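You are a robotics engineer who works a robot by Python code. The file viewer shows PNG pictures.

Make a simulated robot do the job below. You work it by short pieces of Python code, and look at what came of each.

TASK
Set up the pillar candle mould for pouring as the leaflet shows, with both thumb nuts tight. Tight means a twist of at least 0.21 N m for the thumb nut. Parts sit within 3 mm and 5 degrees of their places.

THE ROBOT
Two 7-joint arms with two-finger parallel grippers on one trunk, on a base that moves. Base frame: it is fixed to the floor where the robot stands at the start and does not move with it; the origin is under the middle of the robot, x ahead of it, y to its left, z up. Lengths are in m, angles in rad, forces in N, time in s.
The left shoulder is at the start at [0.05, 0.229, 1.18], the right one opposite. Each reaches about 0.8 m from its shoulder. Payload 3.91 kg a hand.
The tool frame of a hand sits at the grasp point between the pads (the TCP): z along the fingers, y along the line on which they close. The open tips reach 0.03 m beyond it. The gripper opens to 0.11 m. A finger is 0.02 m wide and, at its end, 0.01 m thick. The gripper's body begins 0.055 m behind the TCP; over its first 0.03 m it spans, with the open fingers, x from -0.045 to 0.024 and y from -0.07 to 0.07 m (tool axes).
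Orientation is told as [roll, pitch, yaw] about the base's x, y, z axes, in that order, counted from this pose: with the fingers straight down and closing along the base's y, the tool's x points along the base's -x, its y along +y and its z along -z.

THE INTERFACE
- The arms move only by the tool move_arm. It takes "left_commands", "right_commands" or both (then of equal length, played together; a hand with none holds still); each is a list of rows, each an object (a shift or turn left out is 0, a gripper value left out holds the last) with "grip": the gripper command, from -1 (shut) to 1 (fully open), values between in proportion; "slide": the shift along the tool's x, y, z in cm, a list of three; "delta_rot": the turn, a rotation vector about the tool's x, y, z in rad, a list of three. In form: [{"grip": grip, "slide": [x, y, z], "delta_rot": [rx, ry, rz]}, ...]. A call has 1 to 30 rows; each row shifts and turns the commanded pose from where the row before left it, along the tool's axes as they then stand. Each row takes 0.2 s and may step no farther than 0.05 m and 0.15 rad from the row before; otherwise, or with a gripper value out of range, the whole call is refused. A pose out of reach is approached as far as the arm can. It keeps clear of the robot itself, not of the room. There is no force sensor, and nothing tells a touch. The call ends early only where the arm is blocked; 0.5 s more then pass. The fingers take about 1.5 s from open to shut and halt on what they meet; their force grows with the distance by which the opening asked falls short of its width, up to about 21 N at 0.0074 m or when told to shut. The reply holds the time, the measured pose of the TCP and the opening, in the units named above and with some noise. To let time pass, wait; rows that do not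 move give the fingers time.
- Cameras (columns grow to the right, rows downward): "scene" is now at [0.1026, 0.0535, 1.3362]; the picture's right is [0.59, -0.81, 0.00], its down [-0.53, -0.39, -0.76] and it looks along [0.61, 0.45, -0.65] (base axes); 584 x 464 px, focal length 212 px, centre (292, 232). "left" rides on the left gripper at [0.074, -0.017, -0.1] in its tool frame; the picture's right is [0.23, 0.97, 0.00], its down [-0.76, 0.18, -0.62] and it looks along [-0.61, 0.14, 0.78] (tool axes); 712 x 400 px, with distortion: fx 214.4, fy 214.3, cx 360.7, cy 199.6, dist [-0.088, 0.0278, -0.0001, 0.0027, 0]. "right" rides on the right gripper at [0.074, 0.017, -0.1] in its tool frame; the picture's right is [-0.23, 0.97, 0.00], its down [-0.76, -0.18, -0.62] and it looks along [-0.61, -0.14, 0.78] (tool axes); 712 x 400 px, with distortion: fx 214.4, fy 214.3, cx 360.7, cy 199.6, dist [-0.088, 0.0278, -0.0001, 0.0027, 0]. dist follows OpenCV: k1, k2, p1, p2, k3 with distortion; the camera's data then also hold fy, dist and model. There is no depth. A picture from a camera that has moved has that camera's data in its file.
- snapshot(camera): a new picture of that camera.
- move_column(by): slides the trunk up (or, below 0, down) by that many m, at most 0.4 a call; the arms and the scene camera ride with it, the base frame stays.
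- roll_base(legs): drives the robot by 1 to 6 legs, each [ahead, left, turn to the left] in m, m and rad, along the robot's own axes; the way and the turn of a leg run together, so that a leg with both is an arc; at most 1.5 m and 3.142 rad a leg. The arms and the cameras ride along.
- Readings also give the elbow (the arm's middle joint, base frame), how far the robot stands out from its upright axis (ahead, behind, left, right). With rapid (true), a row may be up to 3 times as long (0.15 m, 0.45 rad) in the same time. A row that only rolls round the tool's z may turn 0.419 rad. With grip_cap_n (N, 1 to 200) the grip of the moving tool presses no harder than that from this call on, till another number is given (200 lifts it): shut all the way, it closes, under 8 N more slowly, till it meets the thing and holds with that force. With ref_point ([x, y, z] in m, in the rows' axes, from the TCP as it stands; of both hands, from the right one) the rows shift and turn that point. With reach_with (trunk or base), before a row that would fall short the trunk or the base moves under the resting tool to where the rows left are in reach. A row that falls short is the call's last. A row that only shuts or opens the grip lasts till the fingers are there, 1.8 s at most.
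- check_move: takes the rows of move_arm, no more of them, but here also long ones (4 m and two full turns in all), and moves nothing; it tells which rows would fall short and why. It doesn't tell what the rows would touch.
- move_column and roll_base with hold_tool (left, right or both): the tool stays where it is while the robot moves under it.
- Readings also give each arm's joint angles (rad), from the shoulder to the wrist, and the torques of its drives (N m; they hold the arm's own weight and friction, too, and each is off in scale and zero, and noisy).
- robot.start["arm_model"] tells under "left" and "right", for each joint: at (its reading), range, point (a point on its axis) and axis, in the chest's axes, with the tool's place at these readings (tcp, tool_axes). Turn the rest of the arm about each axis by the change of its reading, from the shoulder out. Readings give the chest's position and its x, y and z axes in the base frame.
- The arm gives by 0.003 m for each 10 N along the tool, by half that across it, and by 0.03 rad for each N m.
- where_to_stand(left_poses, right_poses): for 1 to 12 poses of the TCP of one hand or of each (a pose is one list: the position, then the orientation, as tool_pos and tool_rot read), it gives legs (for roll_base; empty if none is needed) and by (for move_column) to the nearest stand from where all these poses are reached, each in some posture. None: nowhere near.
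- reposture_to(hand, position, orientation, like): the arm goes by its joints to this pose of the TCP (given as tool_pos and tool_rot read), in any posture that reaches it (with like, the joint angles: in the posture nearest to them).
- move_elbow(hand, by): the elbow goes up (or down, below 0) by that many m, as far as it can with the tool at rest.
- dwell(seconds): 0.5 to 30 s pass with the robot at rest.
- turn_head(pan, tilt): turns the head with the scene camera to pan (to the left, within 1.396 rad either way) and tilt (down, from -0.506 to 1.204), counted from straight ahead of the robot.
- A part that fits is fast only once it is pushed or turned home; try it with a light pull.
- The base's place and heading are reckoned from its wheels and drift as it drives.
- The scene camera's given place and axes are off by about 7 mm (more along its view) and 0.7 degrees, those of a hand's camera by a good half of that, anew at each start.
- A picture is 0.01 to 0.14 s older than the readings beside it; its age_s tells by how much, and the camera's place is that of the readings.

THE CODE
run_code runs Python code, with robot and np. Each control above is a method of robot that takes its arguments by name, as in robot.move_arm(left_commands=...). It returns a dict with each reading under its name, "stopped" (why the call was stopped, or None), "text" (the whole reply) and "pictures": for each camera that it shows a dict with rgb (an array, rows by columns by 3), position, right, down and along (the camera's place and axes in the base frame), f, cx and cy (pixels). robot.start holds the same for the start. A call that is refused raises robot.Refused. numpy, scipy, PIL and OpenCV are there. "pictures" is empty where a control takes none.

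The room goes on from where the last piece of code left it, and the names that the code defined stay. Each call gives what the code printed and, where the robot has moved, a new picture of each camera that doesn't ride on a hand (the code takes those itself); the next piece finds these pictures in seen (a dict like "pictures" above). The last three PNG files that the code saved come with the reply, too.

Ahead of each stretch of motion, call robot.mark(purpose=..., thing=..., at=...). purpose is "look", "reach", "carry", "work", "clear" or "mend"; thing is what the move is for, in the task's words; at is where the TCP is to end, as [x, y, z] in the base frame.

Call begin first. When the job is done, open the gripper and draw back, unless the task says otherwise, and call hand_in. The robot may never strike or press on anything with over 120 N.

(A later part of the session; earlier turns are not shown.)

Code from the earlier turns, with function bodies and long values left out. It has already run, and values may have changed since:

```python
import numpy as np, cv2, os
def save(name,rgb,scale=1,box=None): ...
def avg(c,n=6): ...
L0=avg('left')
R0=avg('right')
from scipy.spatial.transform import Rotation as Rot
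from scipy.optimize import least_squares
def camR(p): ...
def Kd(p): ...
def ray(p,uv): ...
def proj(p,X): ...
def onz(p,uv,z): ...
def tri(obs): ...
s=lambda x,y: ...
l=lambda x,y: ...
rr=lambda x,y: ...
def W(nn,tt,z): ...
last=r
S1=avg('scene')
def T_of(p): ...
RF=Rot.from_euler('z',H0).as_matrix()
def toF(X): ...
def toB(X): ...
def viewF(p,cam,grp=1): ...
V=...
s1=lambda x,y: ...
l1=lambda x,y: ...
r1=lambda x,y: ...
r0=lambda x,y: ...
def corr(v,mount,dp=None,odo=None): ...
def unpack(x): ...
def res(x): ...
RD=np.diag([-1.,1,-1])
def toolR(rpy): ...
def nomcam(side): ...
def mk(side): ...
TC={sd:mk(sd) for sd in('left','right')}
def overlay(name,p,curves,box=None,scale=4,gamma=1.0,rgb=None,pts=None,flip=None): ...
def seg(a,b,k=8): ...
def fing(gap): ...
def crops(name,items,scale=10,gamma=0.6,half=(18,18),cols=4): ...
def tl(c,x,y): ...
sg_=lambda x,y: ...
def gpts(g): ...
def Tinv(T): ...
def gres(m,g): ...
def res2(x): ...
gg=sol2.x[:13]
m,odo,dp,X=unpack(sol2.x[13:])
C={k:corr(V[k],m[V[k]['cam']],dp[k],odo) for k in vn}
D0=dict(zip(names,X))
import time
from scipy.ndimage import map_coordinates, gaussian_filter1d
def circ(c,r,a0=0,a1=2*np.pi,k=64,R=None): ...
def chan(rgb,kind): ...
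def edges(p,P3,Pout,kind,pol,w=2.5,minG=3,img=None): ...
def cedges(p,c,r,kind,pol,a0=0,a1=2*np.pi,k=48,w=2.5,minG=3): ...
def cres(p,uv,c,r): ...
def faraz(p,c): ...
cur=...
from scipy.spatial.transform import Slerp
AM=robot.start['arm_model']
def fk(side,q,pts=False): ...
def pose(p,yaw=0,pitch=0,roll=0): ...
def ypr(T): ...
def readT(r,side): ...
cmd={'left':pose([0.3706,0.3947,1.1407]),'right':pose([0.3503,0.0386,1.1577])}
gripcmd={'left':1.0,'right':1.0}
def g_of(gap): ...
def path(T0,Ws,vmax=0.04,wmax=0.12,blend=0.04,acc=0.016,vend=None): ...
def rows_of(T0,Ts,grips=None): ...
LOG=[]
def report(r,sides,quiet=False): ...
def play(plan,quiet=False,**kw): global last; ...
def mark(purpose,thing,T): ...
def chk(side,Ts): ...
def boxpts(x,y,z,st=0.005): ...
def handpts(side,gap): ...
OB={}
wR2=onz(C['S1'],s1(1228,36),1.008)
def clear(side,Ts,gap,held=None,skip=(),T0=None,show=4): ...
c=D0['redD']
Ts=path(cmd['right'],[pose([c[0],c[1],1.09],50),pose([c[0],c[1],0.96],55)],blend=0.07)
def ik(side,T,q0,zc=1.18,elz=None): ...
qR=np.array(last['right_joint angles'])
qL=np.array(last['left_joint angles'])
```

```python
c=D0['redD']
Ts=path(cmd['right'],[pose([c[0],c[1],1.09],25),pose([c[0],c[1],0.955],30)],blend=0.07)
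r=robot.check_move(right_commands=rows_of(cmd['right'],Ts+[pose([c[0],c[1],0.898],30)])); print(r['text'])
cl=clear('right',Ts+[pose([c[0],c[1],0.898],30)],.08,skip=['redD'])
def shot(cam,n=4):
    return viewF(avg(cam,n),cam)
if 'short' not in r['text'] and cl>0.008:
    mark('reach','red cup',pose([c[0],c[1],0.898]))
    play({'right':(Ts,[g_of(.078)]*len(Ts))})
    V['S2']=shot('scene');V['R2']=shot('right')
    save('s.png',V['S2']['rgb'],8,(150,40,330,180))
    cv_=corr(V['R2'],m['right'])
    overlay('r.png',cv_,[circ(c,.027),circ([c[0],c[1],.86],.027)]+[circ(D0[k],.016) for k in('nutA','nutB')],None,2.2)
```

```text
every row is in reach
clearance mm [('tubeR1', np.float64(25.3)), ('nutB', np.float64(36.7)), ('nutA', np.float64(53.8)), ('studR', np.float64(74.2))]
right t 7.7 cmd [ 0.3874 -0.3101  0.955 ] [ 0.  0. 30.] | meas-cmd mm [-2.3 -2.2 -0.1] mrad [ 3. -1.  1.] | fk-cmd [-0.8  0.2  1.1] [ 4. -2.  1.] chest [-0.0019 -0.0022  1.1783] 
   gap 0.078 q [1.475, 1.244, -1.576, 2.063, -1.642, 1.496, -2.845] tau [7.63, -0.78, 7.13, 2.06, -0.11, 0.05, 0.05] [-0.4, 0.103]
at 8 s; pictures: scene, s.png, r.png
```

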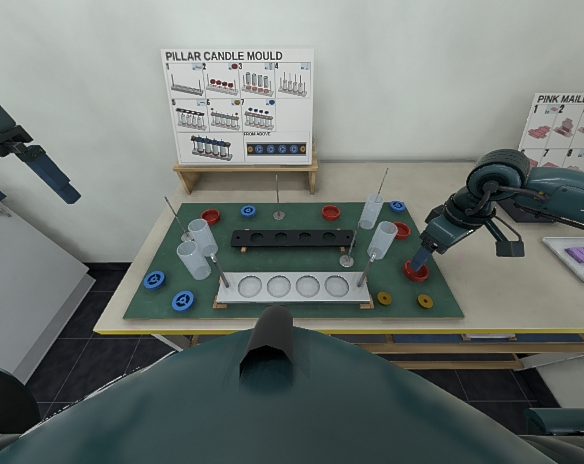

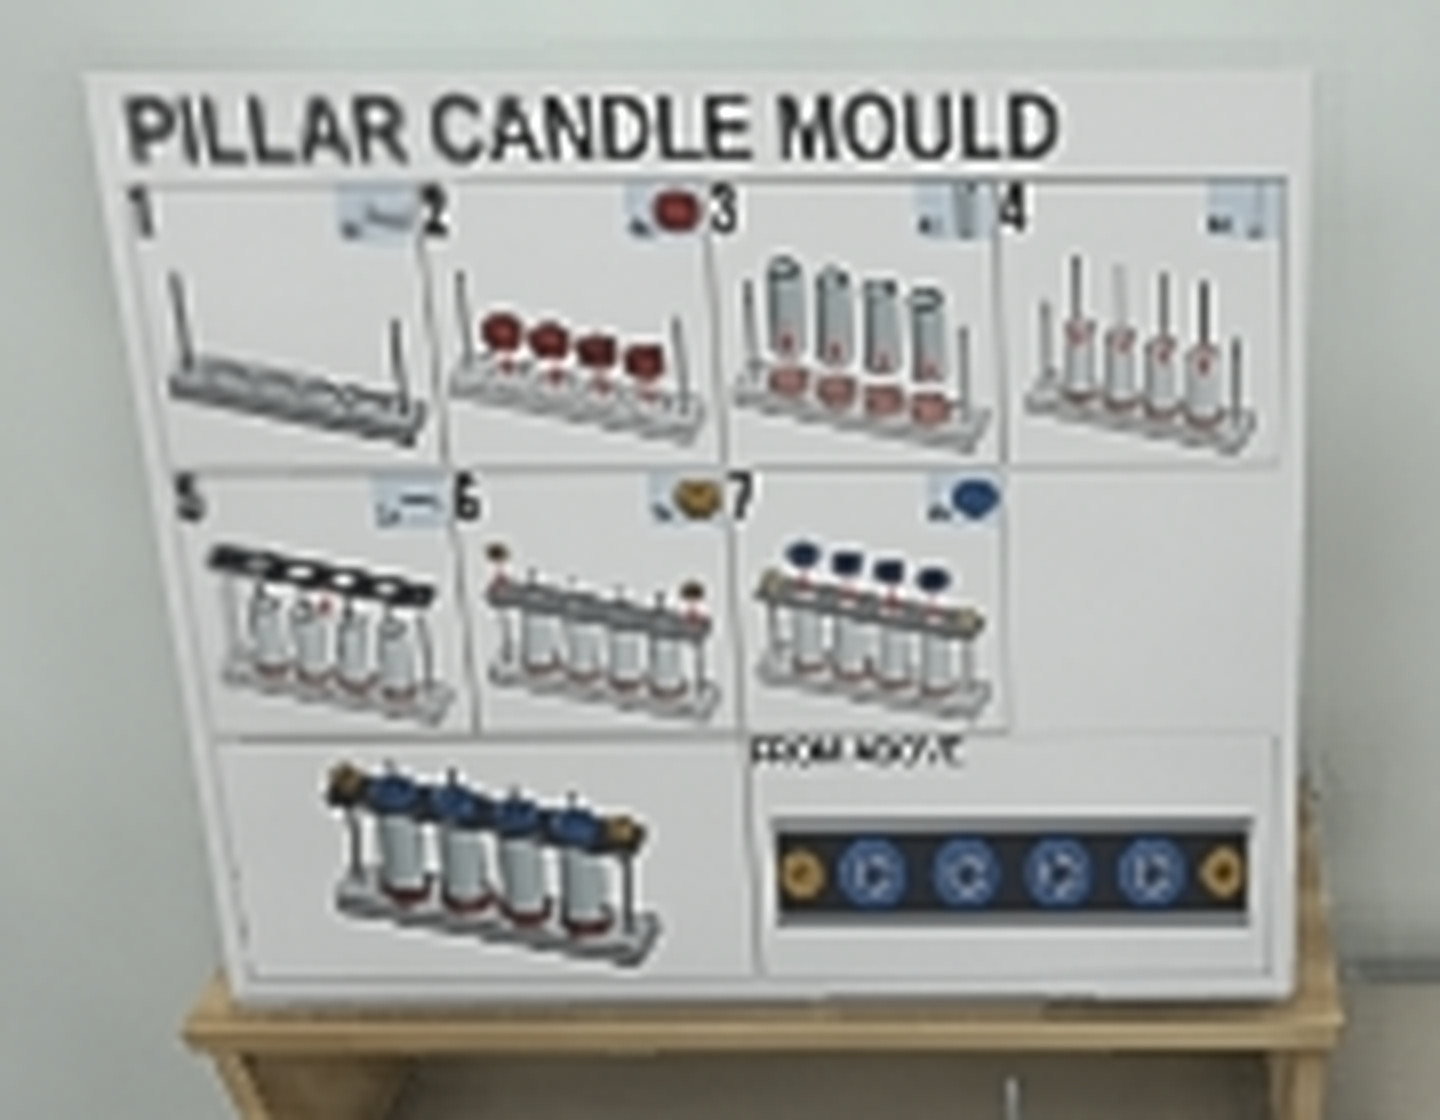

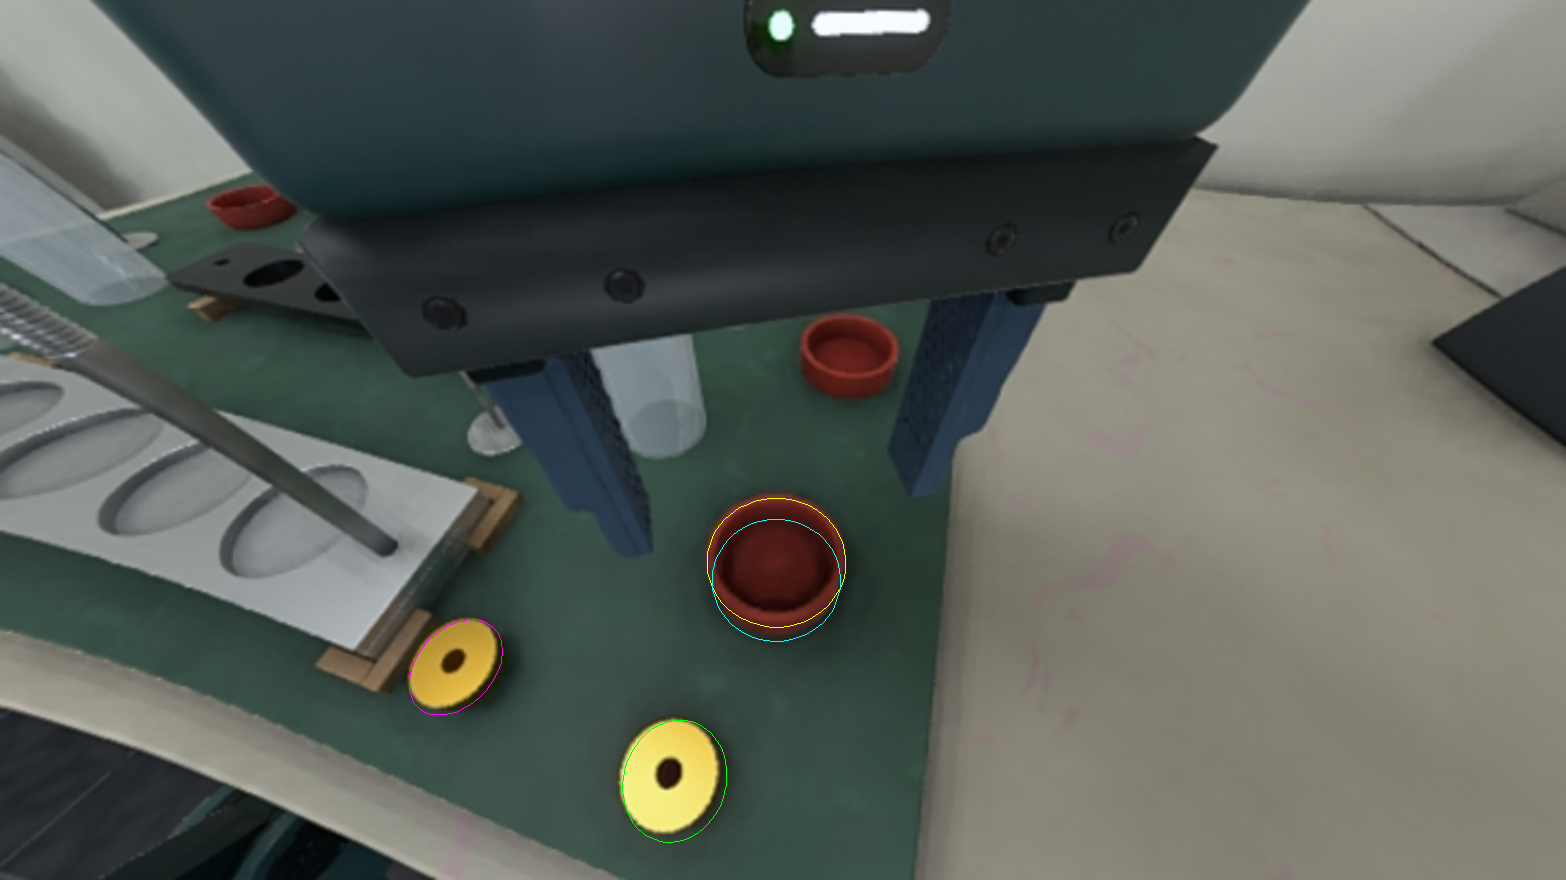

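```python
def shift(a,b,box):
    x0,y0,x1,y1=box; A=cv2.cvtColor(a[y0:y1,x0:x1],cv2.COLOR_RGB2GRAY).astype(np.float32); B=cv2.cvtColor(b[y0:y1,x0:x1],cv2.COLOR_RGB2GRAY).astype(np.float32)
    Wm=np.eye(2,3,dtype=np.float32)
    cc,Wm=cv2.findTransformECC(A,B,Wm,cv2.MOTION_TRANSLATION,(3,100,1e-6),None,3); return Wm[:,2].round(2)
for b in((135,265,205,318),(210,265,380,310),(225,222,350,255),(370,285,440,315),(170,160,200,198)): print(b,shift(S1['rgb'],V['S2']['rgb'],b))
for k in('S1','S2'): print(V[k]['position'],V[k]['along'],V[k]['right'])
print(last['text'])
Tt=T_of(V['R2'])@Tinv(T_of(TC['right'])); print(Tt[:3,3],ypr(Tt))
overlay('r.png',cv_,[],(300,200,410,310),12,0.6)
overlay('r2.png',cv_,[],(0,110,260,340),5.5,0.7)
```

```text
(135, 265, 205, 318) [-0.29 -0.3 ]
(210, 265, 380, 310) [-0.05 -0.44]
(225, 222, 350, 255) [-0.13 -0.52]
(370, 285, 440, 315) [ 0.33 -0.43]
(170, 160, 200, 198) [-0.22  0.04]
[ 0.1116 -0.0022  1.3242] [ 0.661   0.0007 -0.7504] [ 0.0011 -1.     -0.    ]
[ 0.1115 -0.0023  1.3227] [ 0.661   0.0007 -0.7504] [ 0.001  -1.     -0.0001]
t: 7.7
left_tool_pos: [0.3831, 0.7718, 1.1395]
left_tool_rot: [0.0, 0.001, 0.289]
left_finger_gap: 0.1101
left_joint angles: [-0.159, 2.025, 0.354, 1.883, 2.049, -1.588, 0.435]
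left_joint torques: [5.9, 9.23, 4.68, -1.82, 0.19, -0.03, -0.07]
left_elbow: [0.0818, 0.7962, 1.3155]
right_tool_pos: [0.5978, 0.1002, 0.9549]
right_tool_rot: [0.002, -0.002, 0.813]
right_finger_gap: 0.078
right_joint angles: [1.475, 1.244, -1.576, 2.063, -1.642, 1.496, -2.845]
right_joint torques: [7.63, -0.78, 7.13, 2.06, -0.11, 0.05, 0.05]
right_elbow: [0.4458, -0.1605, 1.168]
right joints allow a turn about the tool's z of: [5.76, -0.175]
trunk travel left (down, up): [-0.4, 0.103]
robot x, y, heading: [0.1398, 0.2902, 0.288]
stands out: [0.435, 0.295, 0.576, 0.579]
chest position: [0.1386, 0.2876, 1.1783]
chest axes: [[0.9589, 0.2838, 0.0001], [-0.2838, 0.9589, 0.0001], [0.0, -0.0001, 1.0]]
head pan, tilt: [0.002, 0.848]
[ 0.386  -0.3113  0.9539] [ 0.0767 -0.2121 30.0859]
at 8 s; pictures: r.png, r2.png
```

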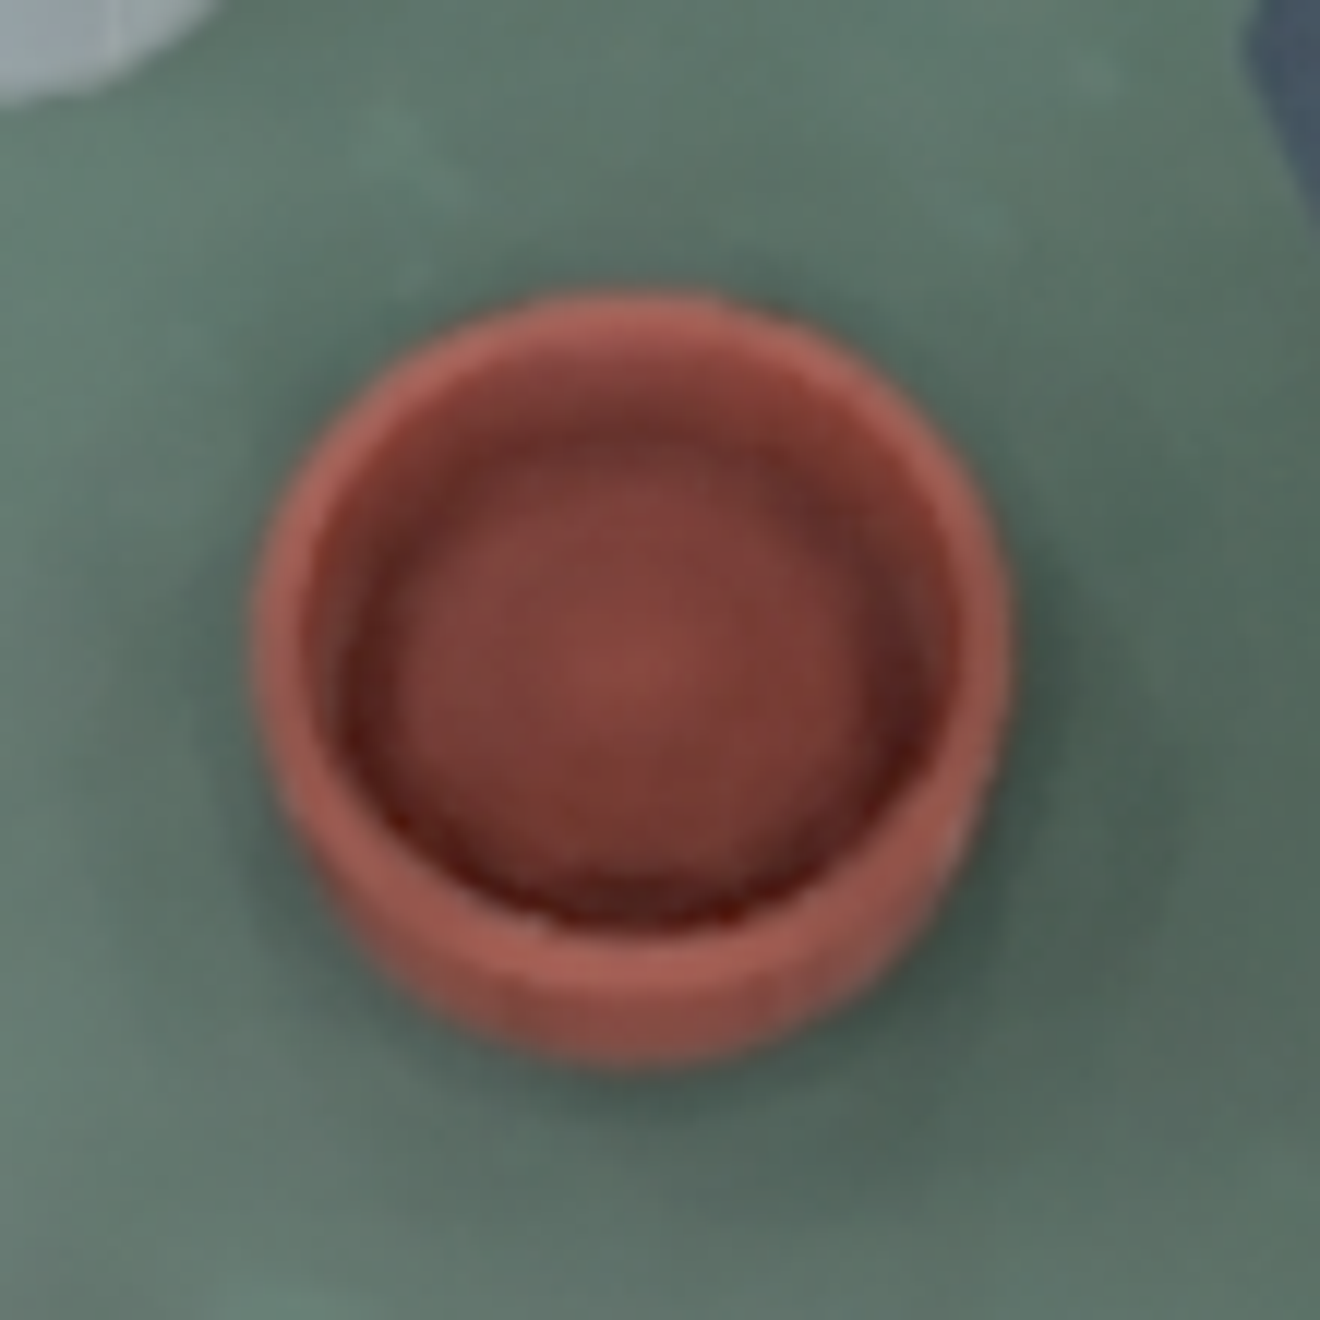

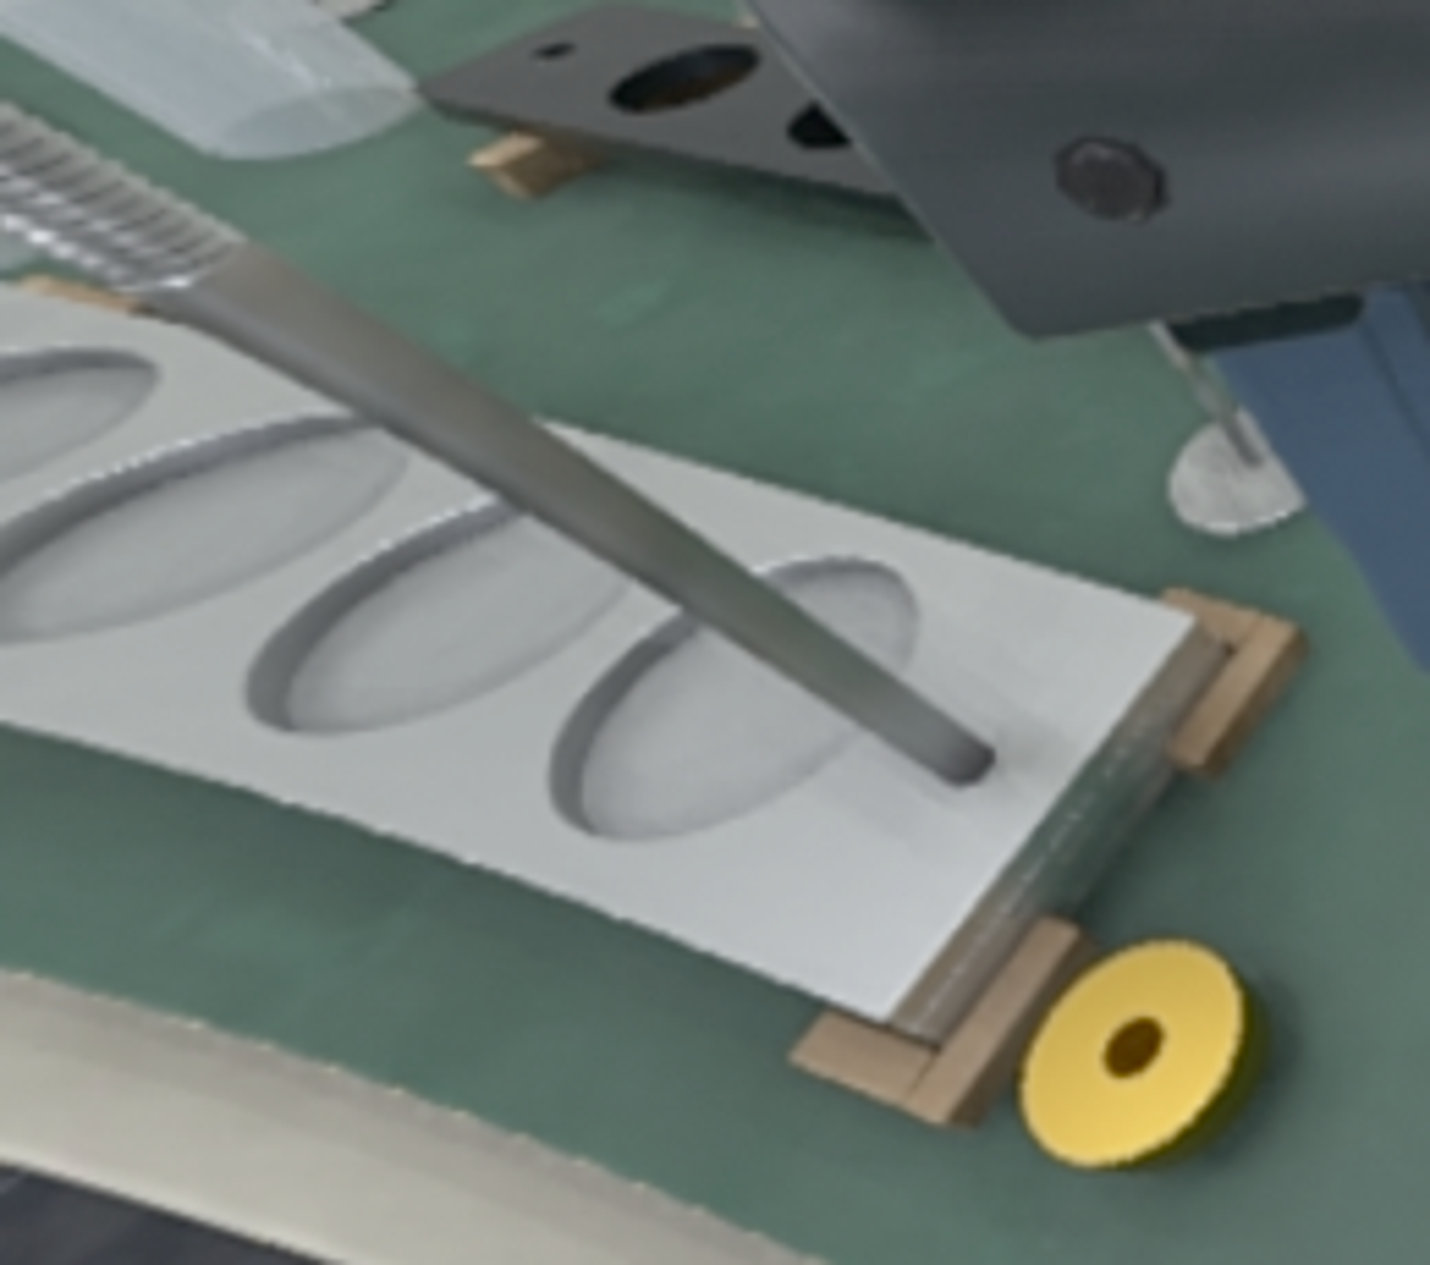

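```python
CH=np.array([-0.0017,-0.0022,0.])
for sd in cmd: cmd[sd][:3,3]+=CH
def chestz():
    p=robot.snapshot(camera='scene')['pictures']['scene']; return p['position'][2]-0.1445
def toolT(side,r=None,zc=None):
    r=r or last; T=fk(side,r[side+'_joint angles']); T[:3,3]+=CH+[0,0,chestz() if zc is None else zc]; return T
def report(r,sides,quiet=False):
    zc=chestz(); LOG[-1][1]['zc']=zc
    for sd in sides:
        M=readT(r,sd); Fk=toolT(sd,r,zc); e=lambda A:(((A[:3,3]-cmd[sd][:3,3])*1e3).round(1),(Rot.from_matrix(A[:3,:3]@cmd[sd][:3,:3].T).as_rotvec()*1e3).round(0))
        if not quiet: print(sd,'t',r['t'],'cmd',cmd[sd][:3,3],ypr(cmd[sd]).round(1),'| meas',*e(M),'| fk',*e(Fk),'zc %.4f'%zc,'\n   gap',r[sd+'_finger_gap'],'q',r[sd+'_joint angles'],'tau',r[sd+'_joint torques'])
    if r['stopped']: print('STOPPED',r['stopped'])
def setT(v,T):
    q=dict(v);q['position']=T[:3,3].copy();q['right'],q['down'],q['along']=T[:3,:3].T.copy();return q
def shot(cam,n=4):
    v=viewF(avg(cam,n),cam); v['OB']=dict(OB)
    if cam!='scene':
        v['Tread']=T_of(v)@Tinv(T_of(TC[cam])); v['Tfk']=toolT(cam); v['gap']=last[cam+'_finger_gap']; v['q']=last[cam+'_joint angles']; v['cmd']=cmd[cam].copy()
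        v=setT(v,v['Tfk']@T_of(TC[cam]))
    return v
V['R2']=shot('right'); V['S2']=shot('scene')
for k,sd in(('L1','left'),('R1','right')):
    T=fk(sd,AM[sd]['at']);T[:3,3]+=CH+[0,0,1.1797]; V[k]=setT(V[k],T@T_of(TC[sd])); V[k]['gap']=.11
for k,sd in(('L0','left'),('R0','right')):
    T=fk(sd,AM[sd]['at']);T[:3,3]+=[0,0,1.1797]; V[k]=viewF(setT(L0 if sd=='left' else R0,T@T_of(TC[sd])),sd,0); V[k]['gap']=.11
for k in V: V[k].setdefault('OB',dict(OB))
def hull(mask,c,Pt):
    Pc=(Pt-c['position'])@camR(c); Pt=Pt[(Pc[:,2]>0.004)&(np.hypot(Pc[:,0],Pc[:,1])<2.6*Pc[:,2])]
    if len(Pt)>2: cv2.fillConvexPoly(mask,cv2.convexHull(np.round(proj(c,Pt)).astype(np.int32)),1)
def handmask(side,gap):
    c=corr(TC[side],m[side]); mk_=np.zeros((400,712),np.uint8); h=gap/2
    for sg in(1,-1):
        for b in(((-.0105,.0115),(h,h+.0095),(0,.03)),((-.0105,.0115),(h,h+.0145),(-.05,0.001)),((-.02,.015),(h,h+.016),(-.075,-.047))): hull(mk_,c,boxpts(*b)*[1,sg,1])
    hull(mk_,c,boxpts((-.045,.024),(-.056,.056),(-.13,-.055),.003))
    return cv2.dilate(mk_,np.ones((7,7),np.uint8))
def visible(c,P3,skip=(),obs=None):
    obs=c['OB'] if obs is None else obs; ok=np.ones(len(P3),bool); o=c['position']; d=P3-o
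    Pc=d@camR(c); ok&=(Pc[:,2]>0.01)&(np.hypot(Pc[:,0],Pc[:,1])<2.2*Pc[:,2])
    for k,(x,y,r_,z0,z1) in obs.items():
        if k in skip: continue
        ta=(z1-o[2])/d[:,2]; tb=(z0-o[2])/d[:,2]; t0=np.clip(np.minimum(ta,tb),0,1); t1=np.clip(np.maximum(ta,tb),0,1)
        tt=np.clip(((np.array([x,y])-o[:2])@d[:,:2].T)/np.sum(d[:,:2]**2,1),t0,t1)
        dist=np.linalg.norm(o[:2]+tt[:,None]*d[:,:2]-[x,y],axis=1)
        ok&=~((t1>t0+1e-6)&(dist<r_+np.linalg.norm(d,axis=1)*tt*3/214))
    if c['cam']!='scene':
        uv=np.round(np.nan_to_num(proj(c,P3))).clip(-5,2000).astype(int); ins=(uv[:,0]>=0)&(uv[:,0]<712)&(uv[:,1]>=0)&(uv[:,1]<400)
        mk_=handmask(c['cam'],c['gap']); ok&=ins; ok[ins]&=mk_[uv[ins,1],uv[ins,0]]==0
    return ok
# features: (name, kind, geometry function of params, arc, channel, polarity, skip)
def plate_xy(Pm,u,v=0,dz=0):
    x,y,a=Pm['plate']; return np.array([x+v*np.cos(a)-u*np.sin(a),y+v*np.sin(a)+u*np.cos(a),Pm['zplate'][0]+dz])
def pocket(Pm,i): return plate_xy(Pm,(1.5-i)*Pm['pitch'][0])
def measure(c,F,Pm,w=2.5,obs=None):
    nm,kind,fn,arc,ch,pol,skip=F[:7]
    if kind=='c':
        g=fn(Pm); cc,r_=g[:2]; Rr=g[2] if len(g)>2 else None
        if Rr is None: a=faraz(c,cc)
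        else: dd=(cc-c['position'])@Rr; a=np.arctan2(dd[1],dd[0])
        a0,a1={'all':(0,2*np.pi),'far':(a-1.45,a+1.45),'near':(a+np.pi-1.1,a+np.pi+1.1),'nearw':(a+np.pi-1.6,a+np.pi+1.6),'farw':(a-1.8,a+1.8)}[arc]
        k=int(np.clip((a1-a0)*r_/np.linalg.norm(cc-c['position'])*214/2.5,10,60)); P3=circ(cc,r_,a0,a1,k,Rr);Po=circ(cc,r_+.001,a0,a1,k,Rr)
    else:
        a,b,out=fn(Pm); P3=np.linspace(a,b,arc);Po=P3+np.array(out)*.001
    vis=visible(c,P3,skip,obs)
    if vis.sum()<3: return np.zeros((0,2))
    with np.errstate(all='ignore'):
        Pc=(P3-c['position'])@camR(c); bad=Pc[:,2]<0.01; P3=P3.copy(); P3[bad]=P3[vis][0]; Po=Po.copy();Po[bad]=Po[vis][0]
        pts,ok=edges(c,P3,Po,ch,pol,w,F[7] if len(F)>7 else 3)
    return pts[vis[ok]]
def lres(c,uv,a,b):
    v=ray(c,uv); nrm=np.cross(a-c['position'],b-c['position']); nrm/=np.linalg.norm(nrm)
    return v@nrm*214/np.maximum(v@c['along'],.5)
def fres(c,F,Pm,uv):
    if F[1]=='c':
        g=F[2](Pm)
        if len(g)>2:
            T=np.eye(4);T[:3,:3]=g[2];T[:3,3]=g[0]; return cres(setT(c,Tinv(T)@T_of(c)),uv,np.zeros(3),g[1])
        return cres(c,uv,*g)
    a,b,_=F[2](Pm); return lres(c,uv,a,b)
def fcurve(F,Pm):
    if F[1]=='c':
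        g=F[2](Pm); return circ(g[0],g[1],R=g[2] if len(g)>2 else None)
    a,b,_=F[2](Pm); return seg(a,b,30)
PM=dict(plate=np.array([.3408,-.0111,0.003]),zplate=np.array([.881]),pitch=np.array([.0661]),rp=np.array([.0275]),pw=np.array([.0358]),pl=np.array([.167]),zmat=np.array([.86]),
 rcup=np.array([.0268,.0232]),hcup=np.array([.0185]),rnut=np.array([.0155]),hnut=np.array([.016]),rblue=np.array([.022]),hblue=np.array([.0175]),rtube=np.array([.021]),htube=np.array([.102]),rdisc=np.array([.0175]),hdisc=np.array([.003]),
 bar=np.array([.4868,-.0108,0.004]),zbar=np.array([.8814]),rbar=np.array([.0175]))
for k in ('redA','redB','redC','redD','nutA','nutB','blue1','blue2','blue3','blue4','wickB','wickL','wickR','wickR2'): PM[k]=D0[k][:2].copy()
for k in('tubeL1','tubeL2','tubeR1','tubeR2'): PM[k]=D0[k+'t'][:2].copy()
def at(k,hk=None): return lambda Pm:np.array([*Pm[k],Pm['zmat'][0]+(Pm[hk][0] if hk else 0)])
def F_pocket(i): return ('p%d'%(i+1),'c',lambda Pm:(pocket(Pm,i),Pm['rp'][0]),'all','gray',1,())
F_plate=[('edgeB','l',lambda Pm:(plate_xy(Pm,-.125,Pm['pw'][0]),plate_xy(Pm,.125,Pm['pw'][0]),[1,0,0]),50,'b',-1,(),8),
 ('edgeF','l',lambda Pm:(plate_xy(Pm,-.125,-Pm['pw'][0]),plate_xy(Pm,.125,-Pm['pw'][0]),[-1,0,0]),50,'b',-1,(),8),
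 ('edgeL','l',lambda Pm:(plate_xy(Pm,Pm['pl'][0],-.03),plate_xy(Pm,Pm['pl'][0],.03),[0,1,0]),16,'b',-1,(),8),
 ('edgeR','l',lambda Pm:(plate_xy(Pm,-Pm['pl'][0],-.03),plate_xy(Pm,-Pm['pl'][0],.03),[0,-1,0]),16,'b',-1,(),8)]
def F_cup(k): return [(k+'top','c',lambda Pm:(at(k,'hcup')(Pm),Pm['rcup'][0]),'far','r',-1,(k,)),(k+'bot','c',lambda Pm:(at(k)(Pm),Pm['rcup'][0]),'near','r',-1,(k,)),(k+'in','c',lambda Pm:(at(k,'hcup')(Pm),Pm['rcup'][1]),'nearw','r',1,(k,))]
def F_nut(k): return [(k,'c',lambda Pm:(at(k,'hnut')(Pm),Pm['rnut'][0]),'all','r',-1,(k,))]
def F_blue(k): return [(k,'c',lambda Pm:(at(k,'hblue')(Pm),Pm['rblue'][0]),'all','g',-1,(k,))]
def F_tube(k): return [(k+'t','c',lambda Pm:(at(k,'htube')(Pm),Pm['rtube'][0]),'far','gray',-1,(k,),10),(k+'b','c',lambda Pm:(at(k)(Pm),Pm['rtube'][0]),'near','gray',-1,(k,),10)]
def F_disc(k): return [(k,'c',lambda Pm:(at(k,'hdisc')(Pm),Pm['rdisc'][0]),'all','gray',-1,(k,),10)]
FA=[F_pocket(i) for i in range(4)]+F_plate
for k in ('redA','redB','redC','redD'): FA+=F_cup(k)
for k in ('nutA','nutB'): FA+=F_nut(k)
for k in ('blue1','blue2','blue3','blue4'): FA+=F_blue(k)
for k in('tubeL1','tubeL2','tubeR1','tubeR2'): FA+=F_tube(k)
for k in('wickB','wickL','wickR','wickR2'): FA+=F_disc(k)
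for sd in m: PM['m_'+sd]=m[sd].copy()
PM['odo']=odo.copy(); PM['gg']=gg.copy()
def cam(k,Pm=None):
    Pm=Pm or PM; v=V[k]; return corr(v,Pm['m_'+v['cam']],Pm.get('dp_'+k),Pm['odo'])
def fit(items,free,priors,extra=None,iters=(2.5,1.8),sig=0.4,Pm=None,verbose=True):
    """items: list of (view key, features)"""
    Pm=PM if Pm is None else Pm
    for w in iters:
        MS=[]
        for k,Fs in items:
            c=cam(k,Pm)
            for F in Fs:
                uv=measure(c,F,Pm,w)
                if len(uv)>=3: MS.append((k,F,uv))
        sizes=[len(Pm[f]) for f in free]; x0=np.concatenate([Pm[f] for f in free]); idx=np.r_[0,np.cumsum(sizes)]
        def un(x):
            Q=dict(Pm)
            for f,a,b in zip(free,idx[:-1],idx[1:]): Q[f]=x[a:b]
            return Q
        def rs(x):
            Q=un(x); cs={k:cam(k,Q) for k,_ in items}; o=[]
            for k,F,uv in MS:
                e=fres(cs[k],F,Q,uv)/sig; o.append(np.sign(e)*np.sqrt(np.log1p(e*e))*min(1,np.sqrt(12/len(uv))))
            for f,(mu,sd_) in priors.items(): o.append((Q[f]-mu)/sd_)
            if extra: o.append(np.array(extra(Q,cs)))
            return np.concatenate(o)
        s_=least_squares(rs,x0,x_scale=1e-3,max_nfev=12,diff_step=None,method='trf')
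        Pm.update({f:v.copy() for f,v in un(s_.x).items() if f in free})
    cov=np.linalg.pinv(s_.jac.T@s_.jac); sdv=np.sqrt(np.diag(cov))
    if verbose:
        for f,a,b in zip(free,idx[:-1],idx[1:]): print(f,(Pm[f]*1e3).round(2),'+-',(sdv[a:b]*1e3).round(2))
    return MS
def show(name,k,MS,box=None,scale=2.2,gamma=0.8,Pm=None,more=[]):
    Pm=Pm or PM; c=cam(k,Pm); ms=[x for x in MS if x[0]==k]
    return overlay(name,c,[fcurve(F,Pm) for _,F,_ in ms]+more,box,scale,gamma,pts=np.vstack([uv for *_,uv in ms]) if ms else None)
def stats(MS,Pm=None):
    Pm=Pm or PM
    print([(k,F[0],len(uv),round(float(np.median(e)),2),round(float(np.median(np.abs(e))),2)) for k,F,uv in MS for e in[fres(cam(k,Pm),F,Pm,uv)]])
keys=['S2','L0','R0','L1','R1','R2']
for k in keys: PM['dp_'+k]=np.zeros(6)
pri={'dp_'+k:(np.zeros(6),np.array([.0008]*3+[.002]*3)) for k in keys}
pri.update({'m_scene':(0,np.array([.005]*3+[.007]*3)),'m_left':(0,np.array([.004]*3+[.004]*3)),'m_right':(0,np.array([.004]*3+[.004]*3)),'odo':(0,np.array([.01,.01,.02]))})
gpri=lambda Q,cs:gres({sd:Q['m_'+sd] for sd in('left','right')},Q['gg'])
t0=time.time()
MS=fit([(k,FA) for k in keys],['dp_'+k for k in keys],pri,iters=(3,),verbose=False); print(time.time()-t0)
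for k in keys: print(k,PM['dp_'+k])
show('r.png','R2',MS); show('l.png','L1',MS,(360,190,712,400),4.3); show('r1.png','R1',MS,(140,140,590,400),3.5)
```

```text
86.16822862625122
S2 [ 0.0018  0.     -0.0009  0.0003  0.0024  0.0001]
L0 [ 0.0002 -0.0012 -0.0008  0.0029 -0.0003 -0.0009]
R0 [ 0.0007  0.0006 -0.0002  0.0007  0.0032 -0.0034]
L1 [ 0.0007 -0.0008  0.0007  0.0014  0.003   0.0001]
R1 [ 0.0007 -0.0008 -0.0008  0.0022  0.0016 -0.0006]
R2 [-0.0002 -0.0002 -0.0001 -0.0013  0.0022 -0.0017]
at 8 s; pictures: r.png, l.png, r1.png
```

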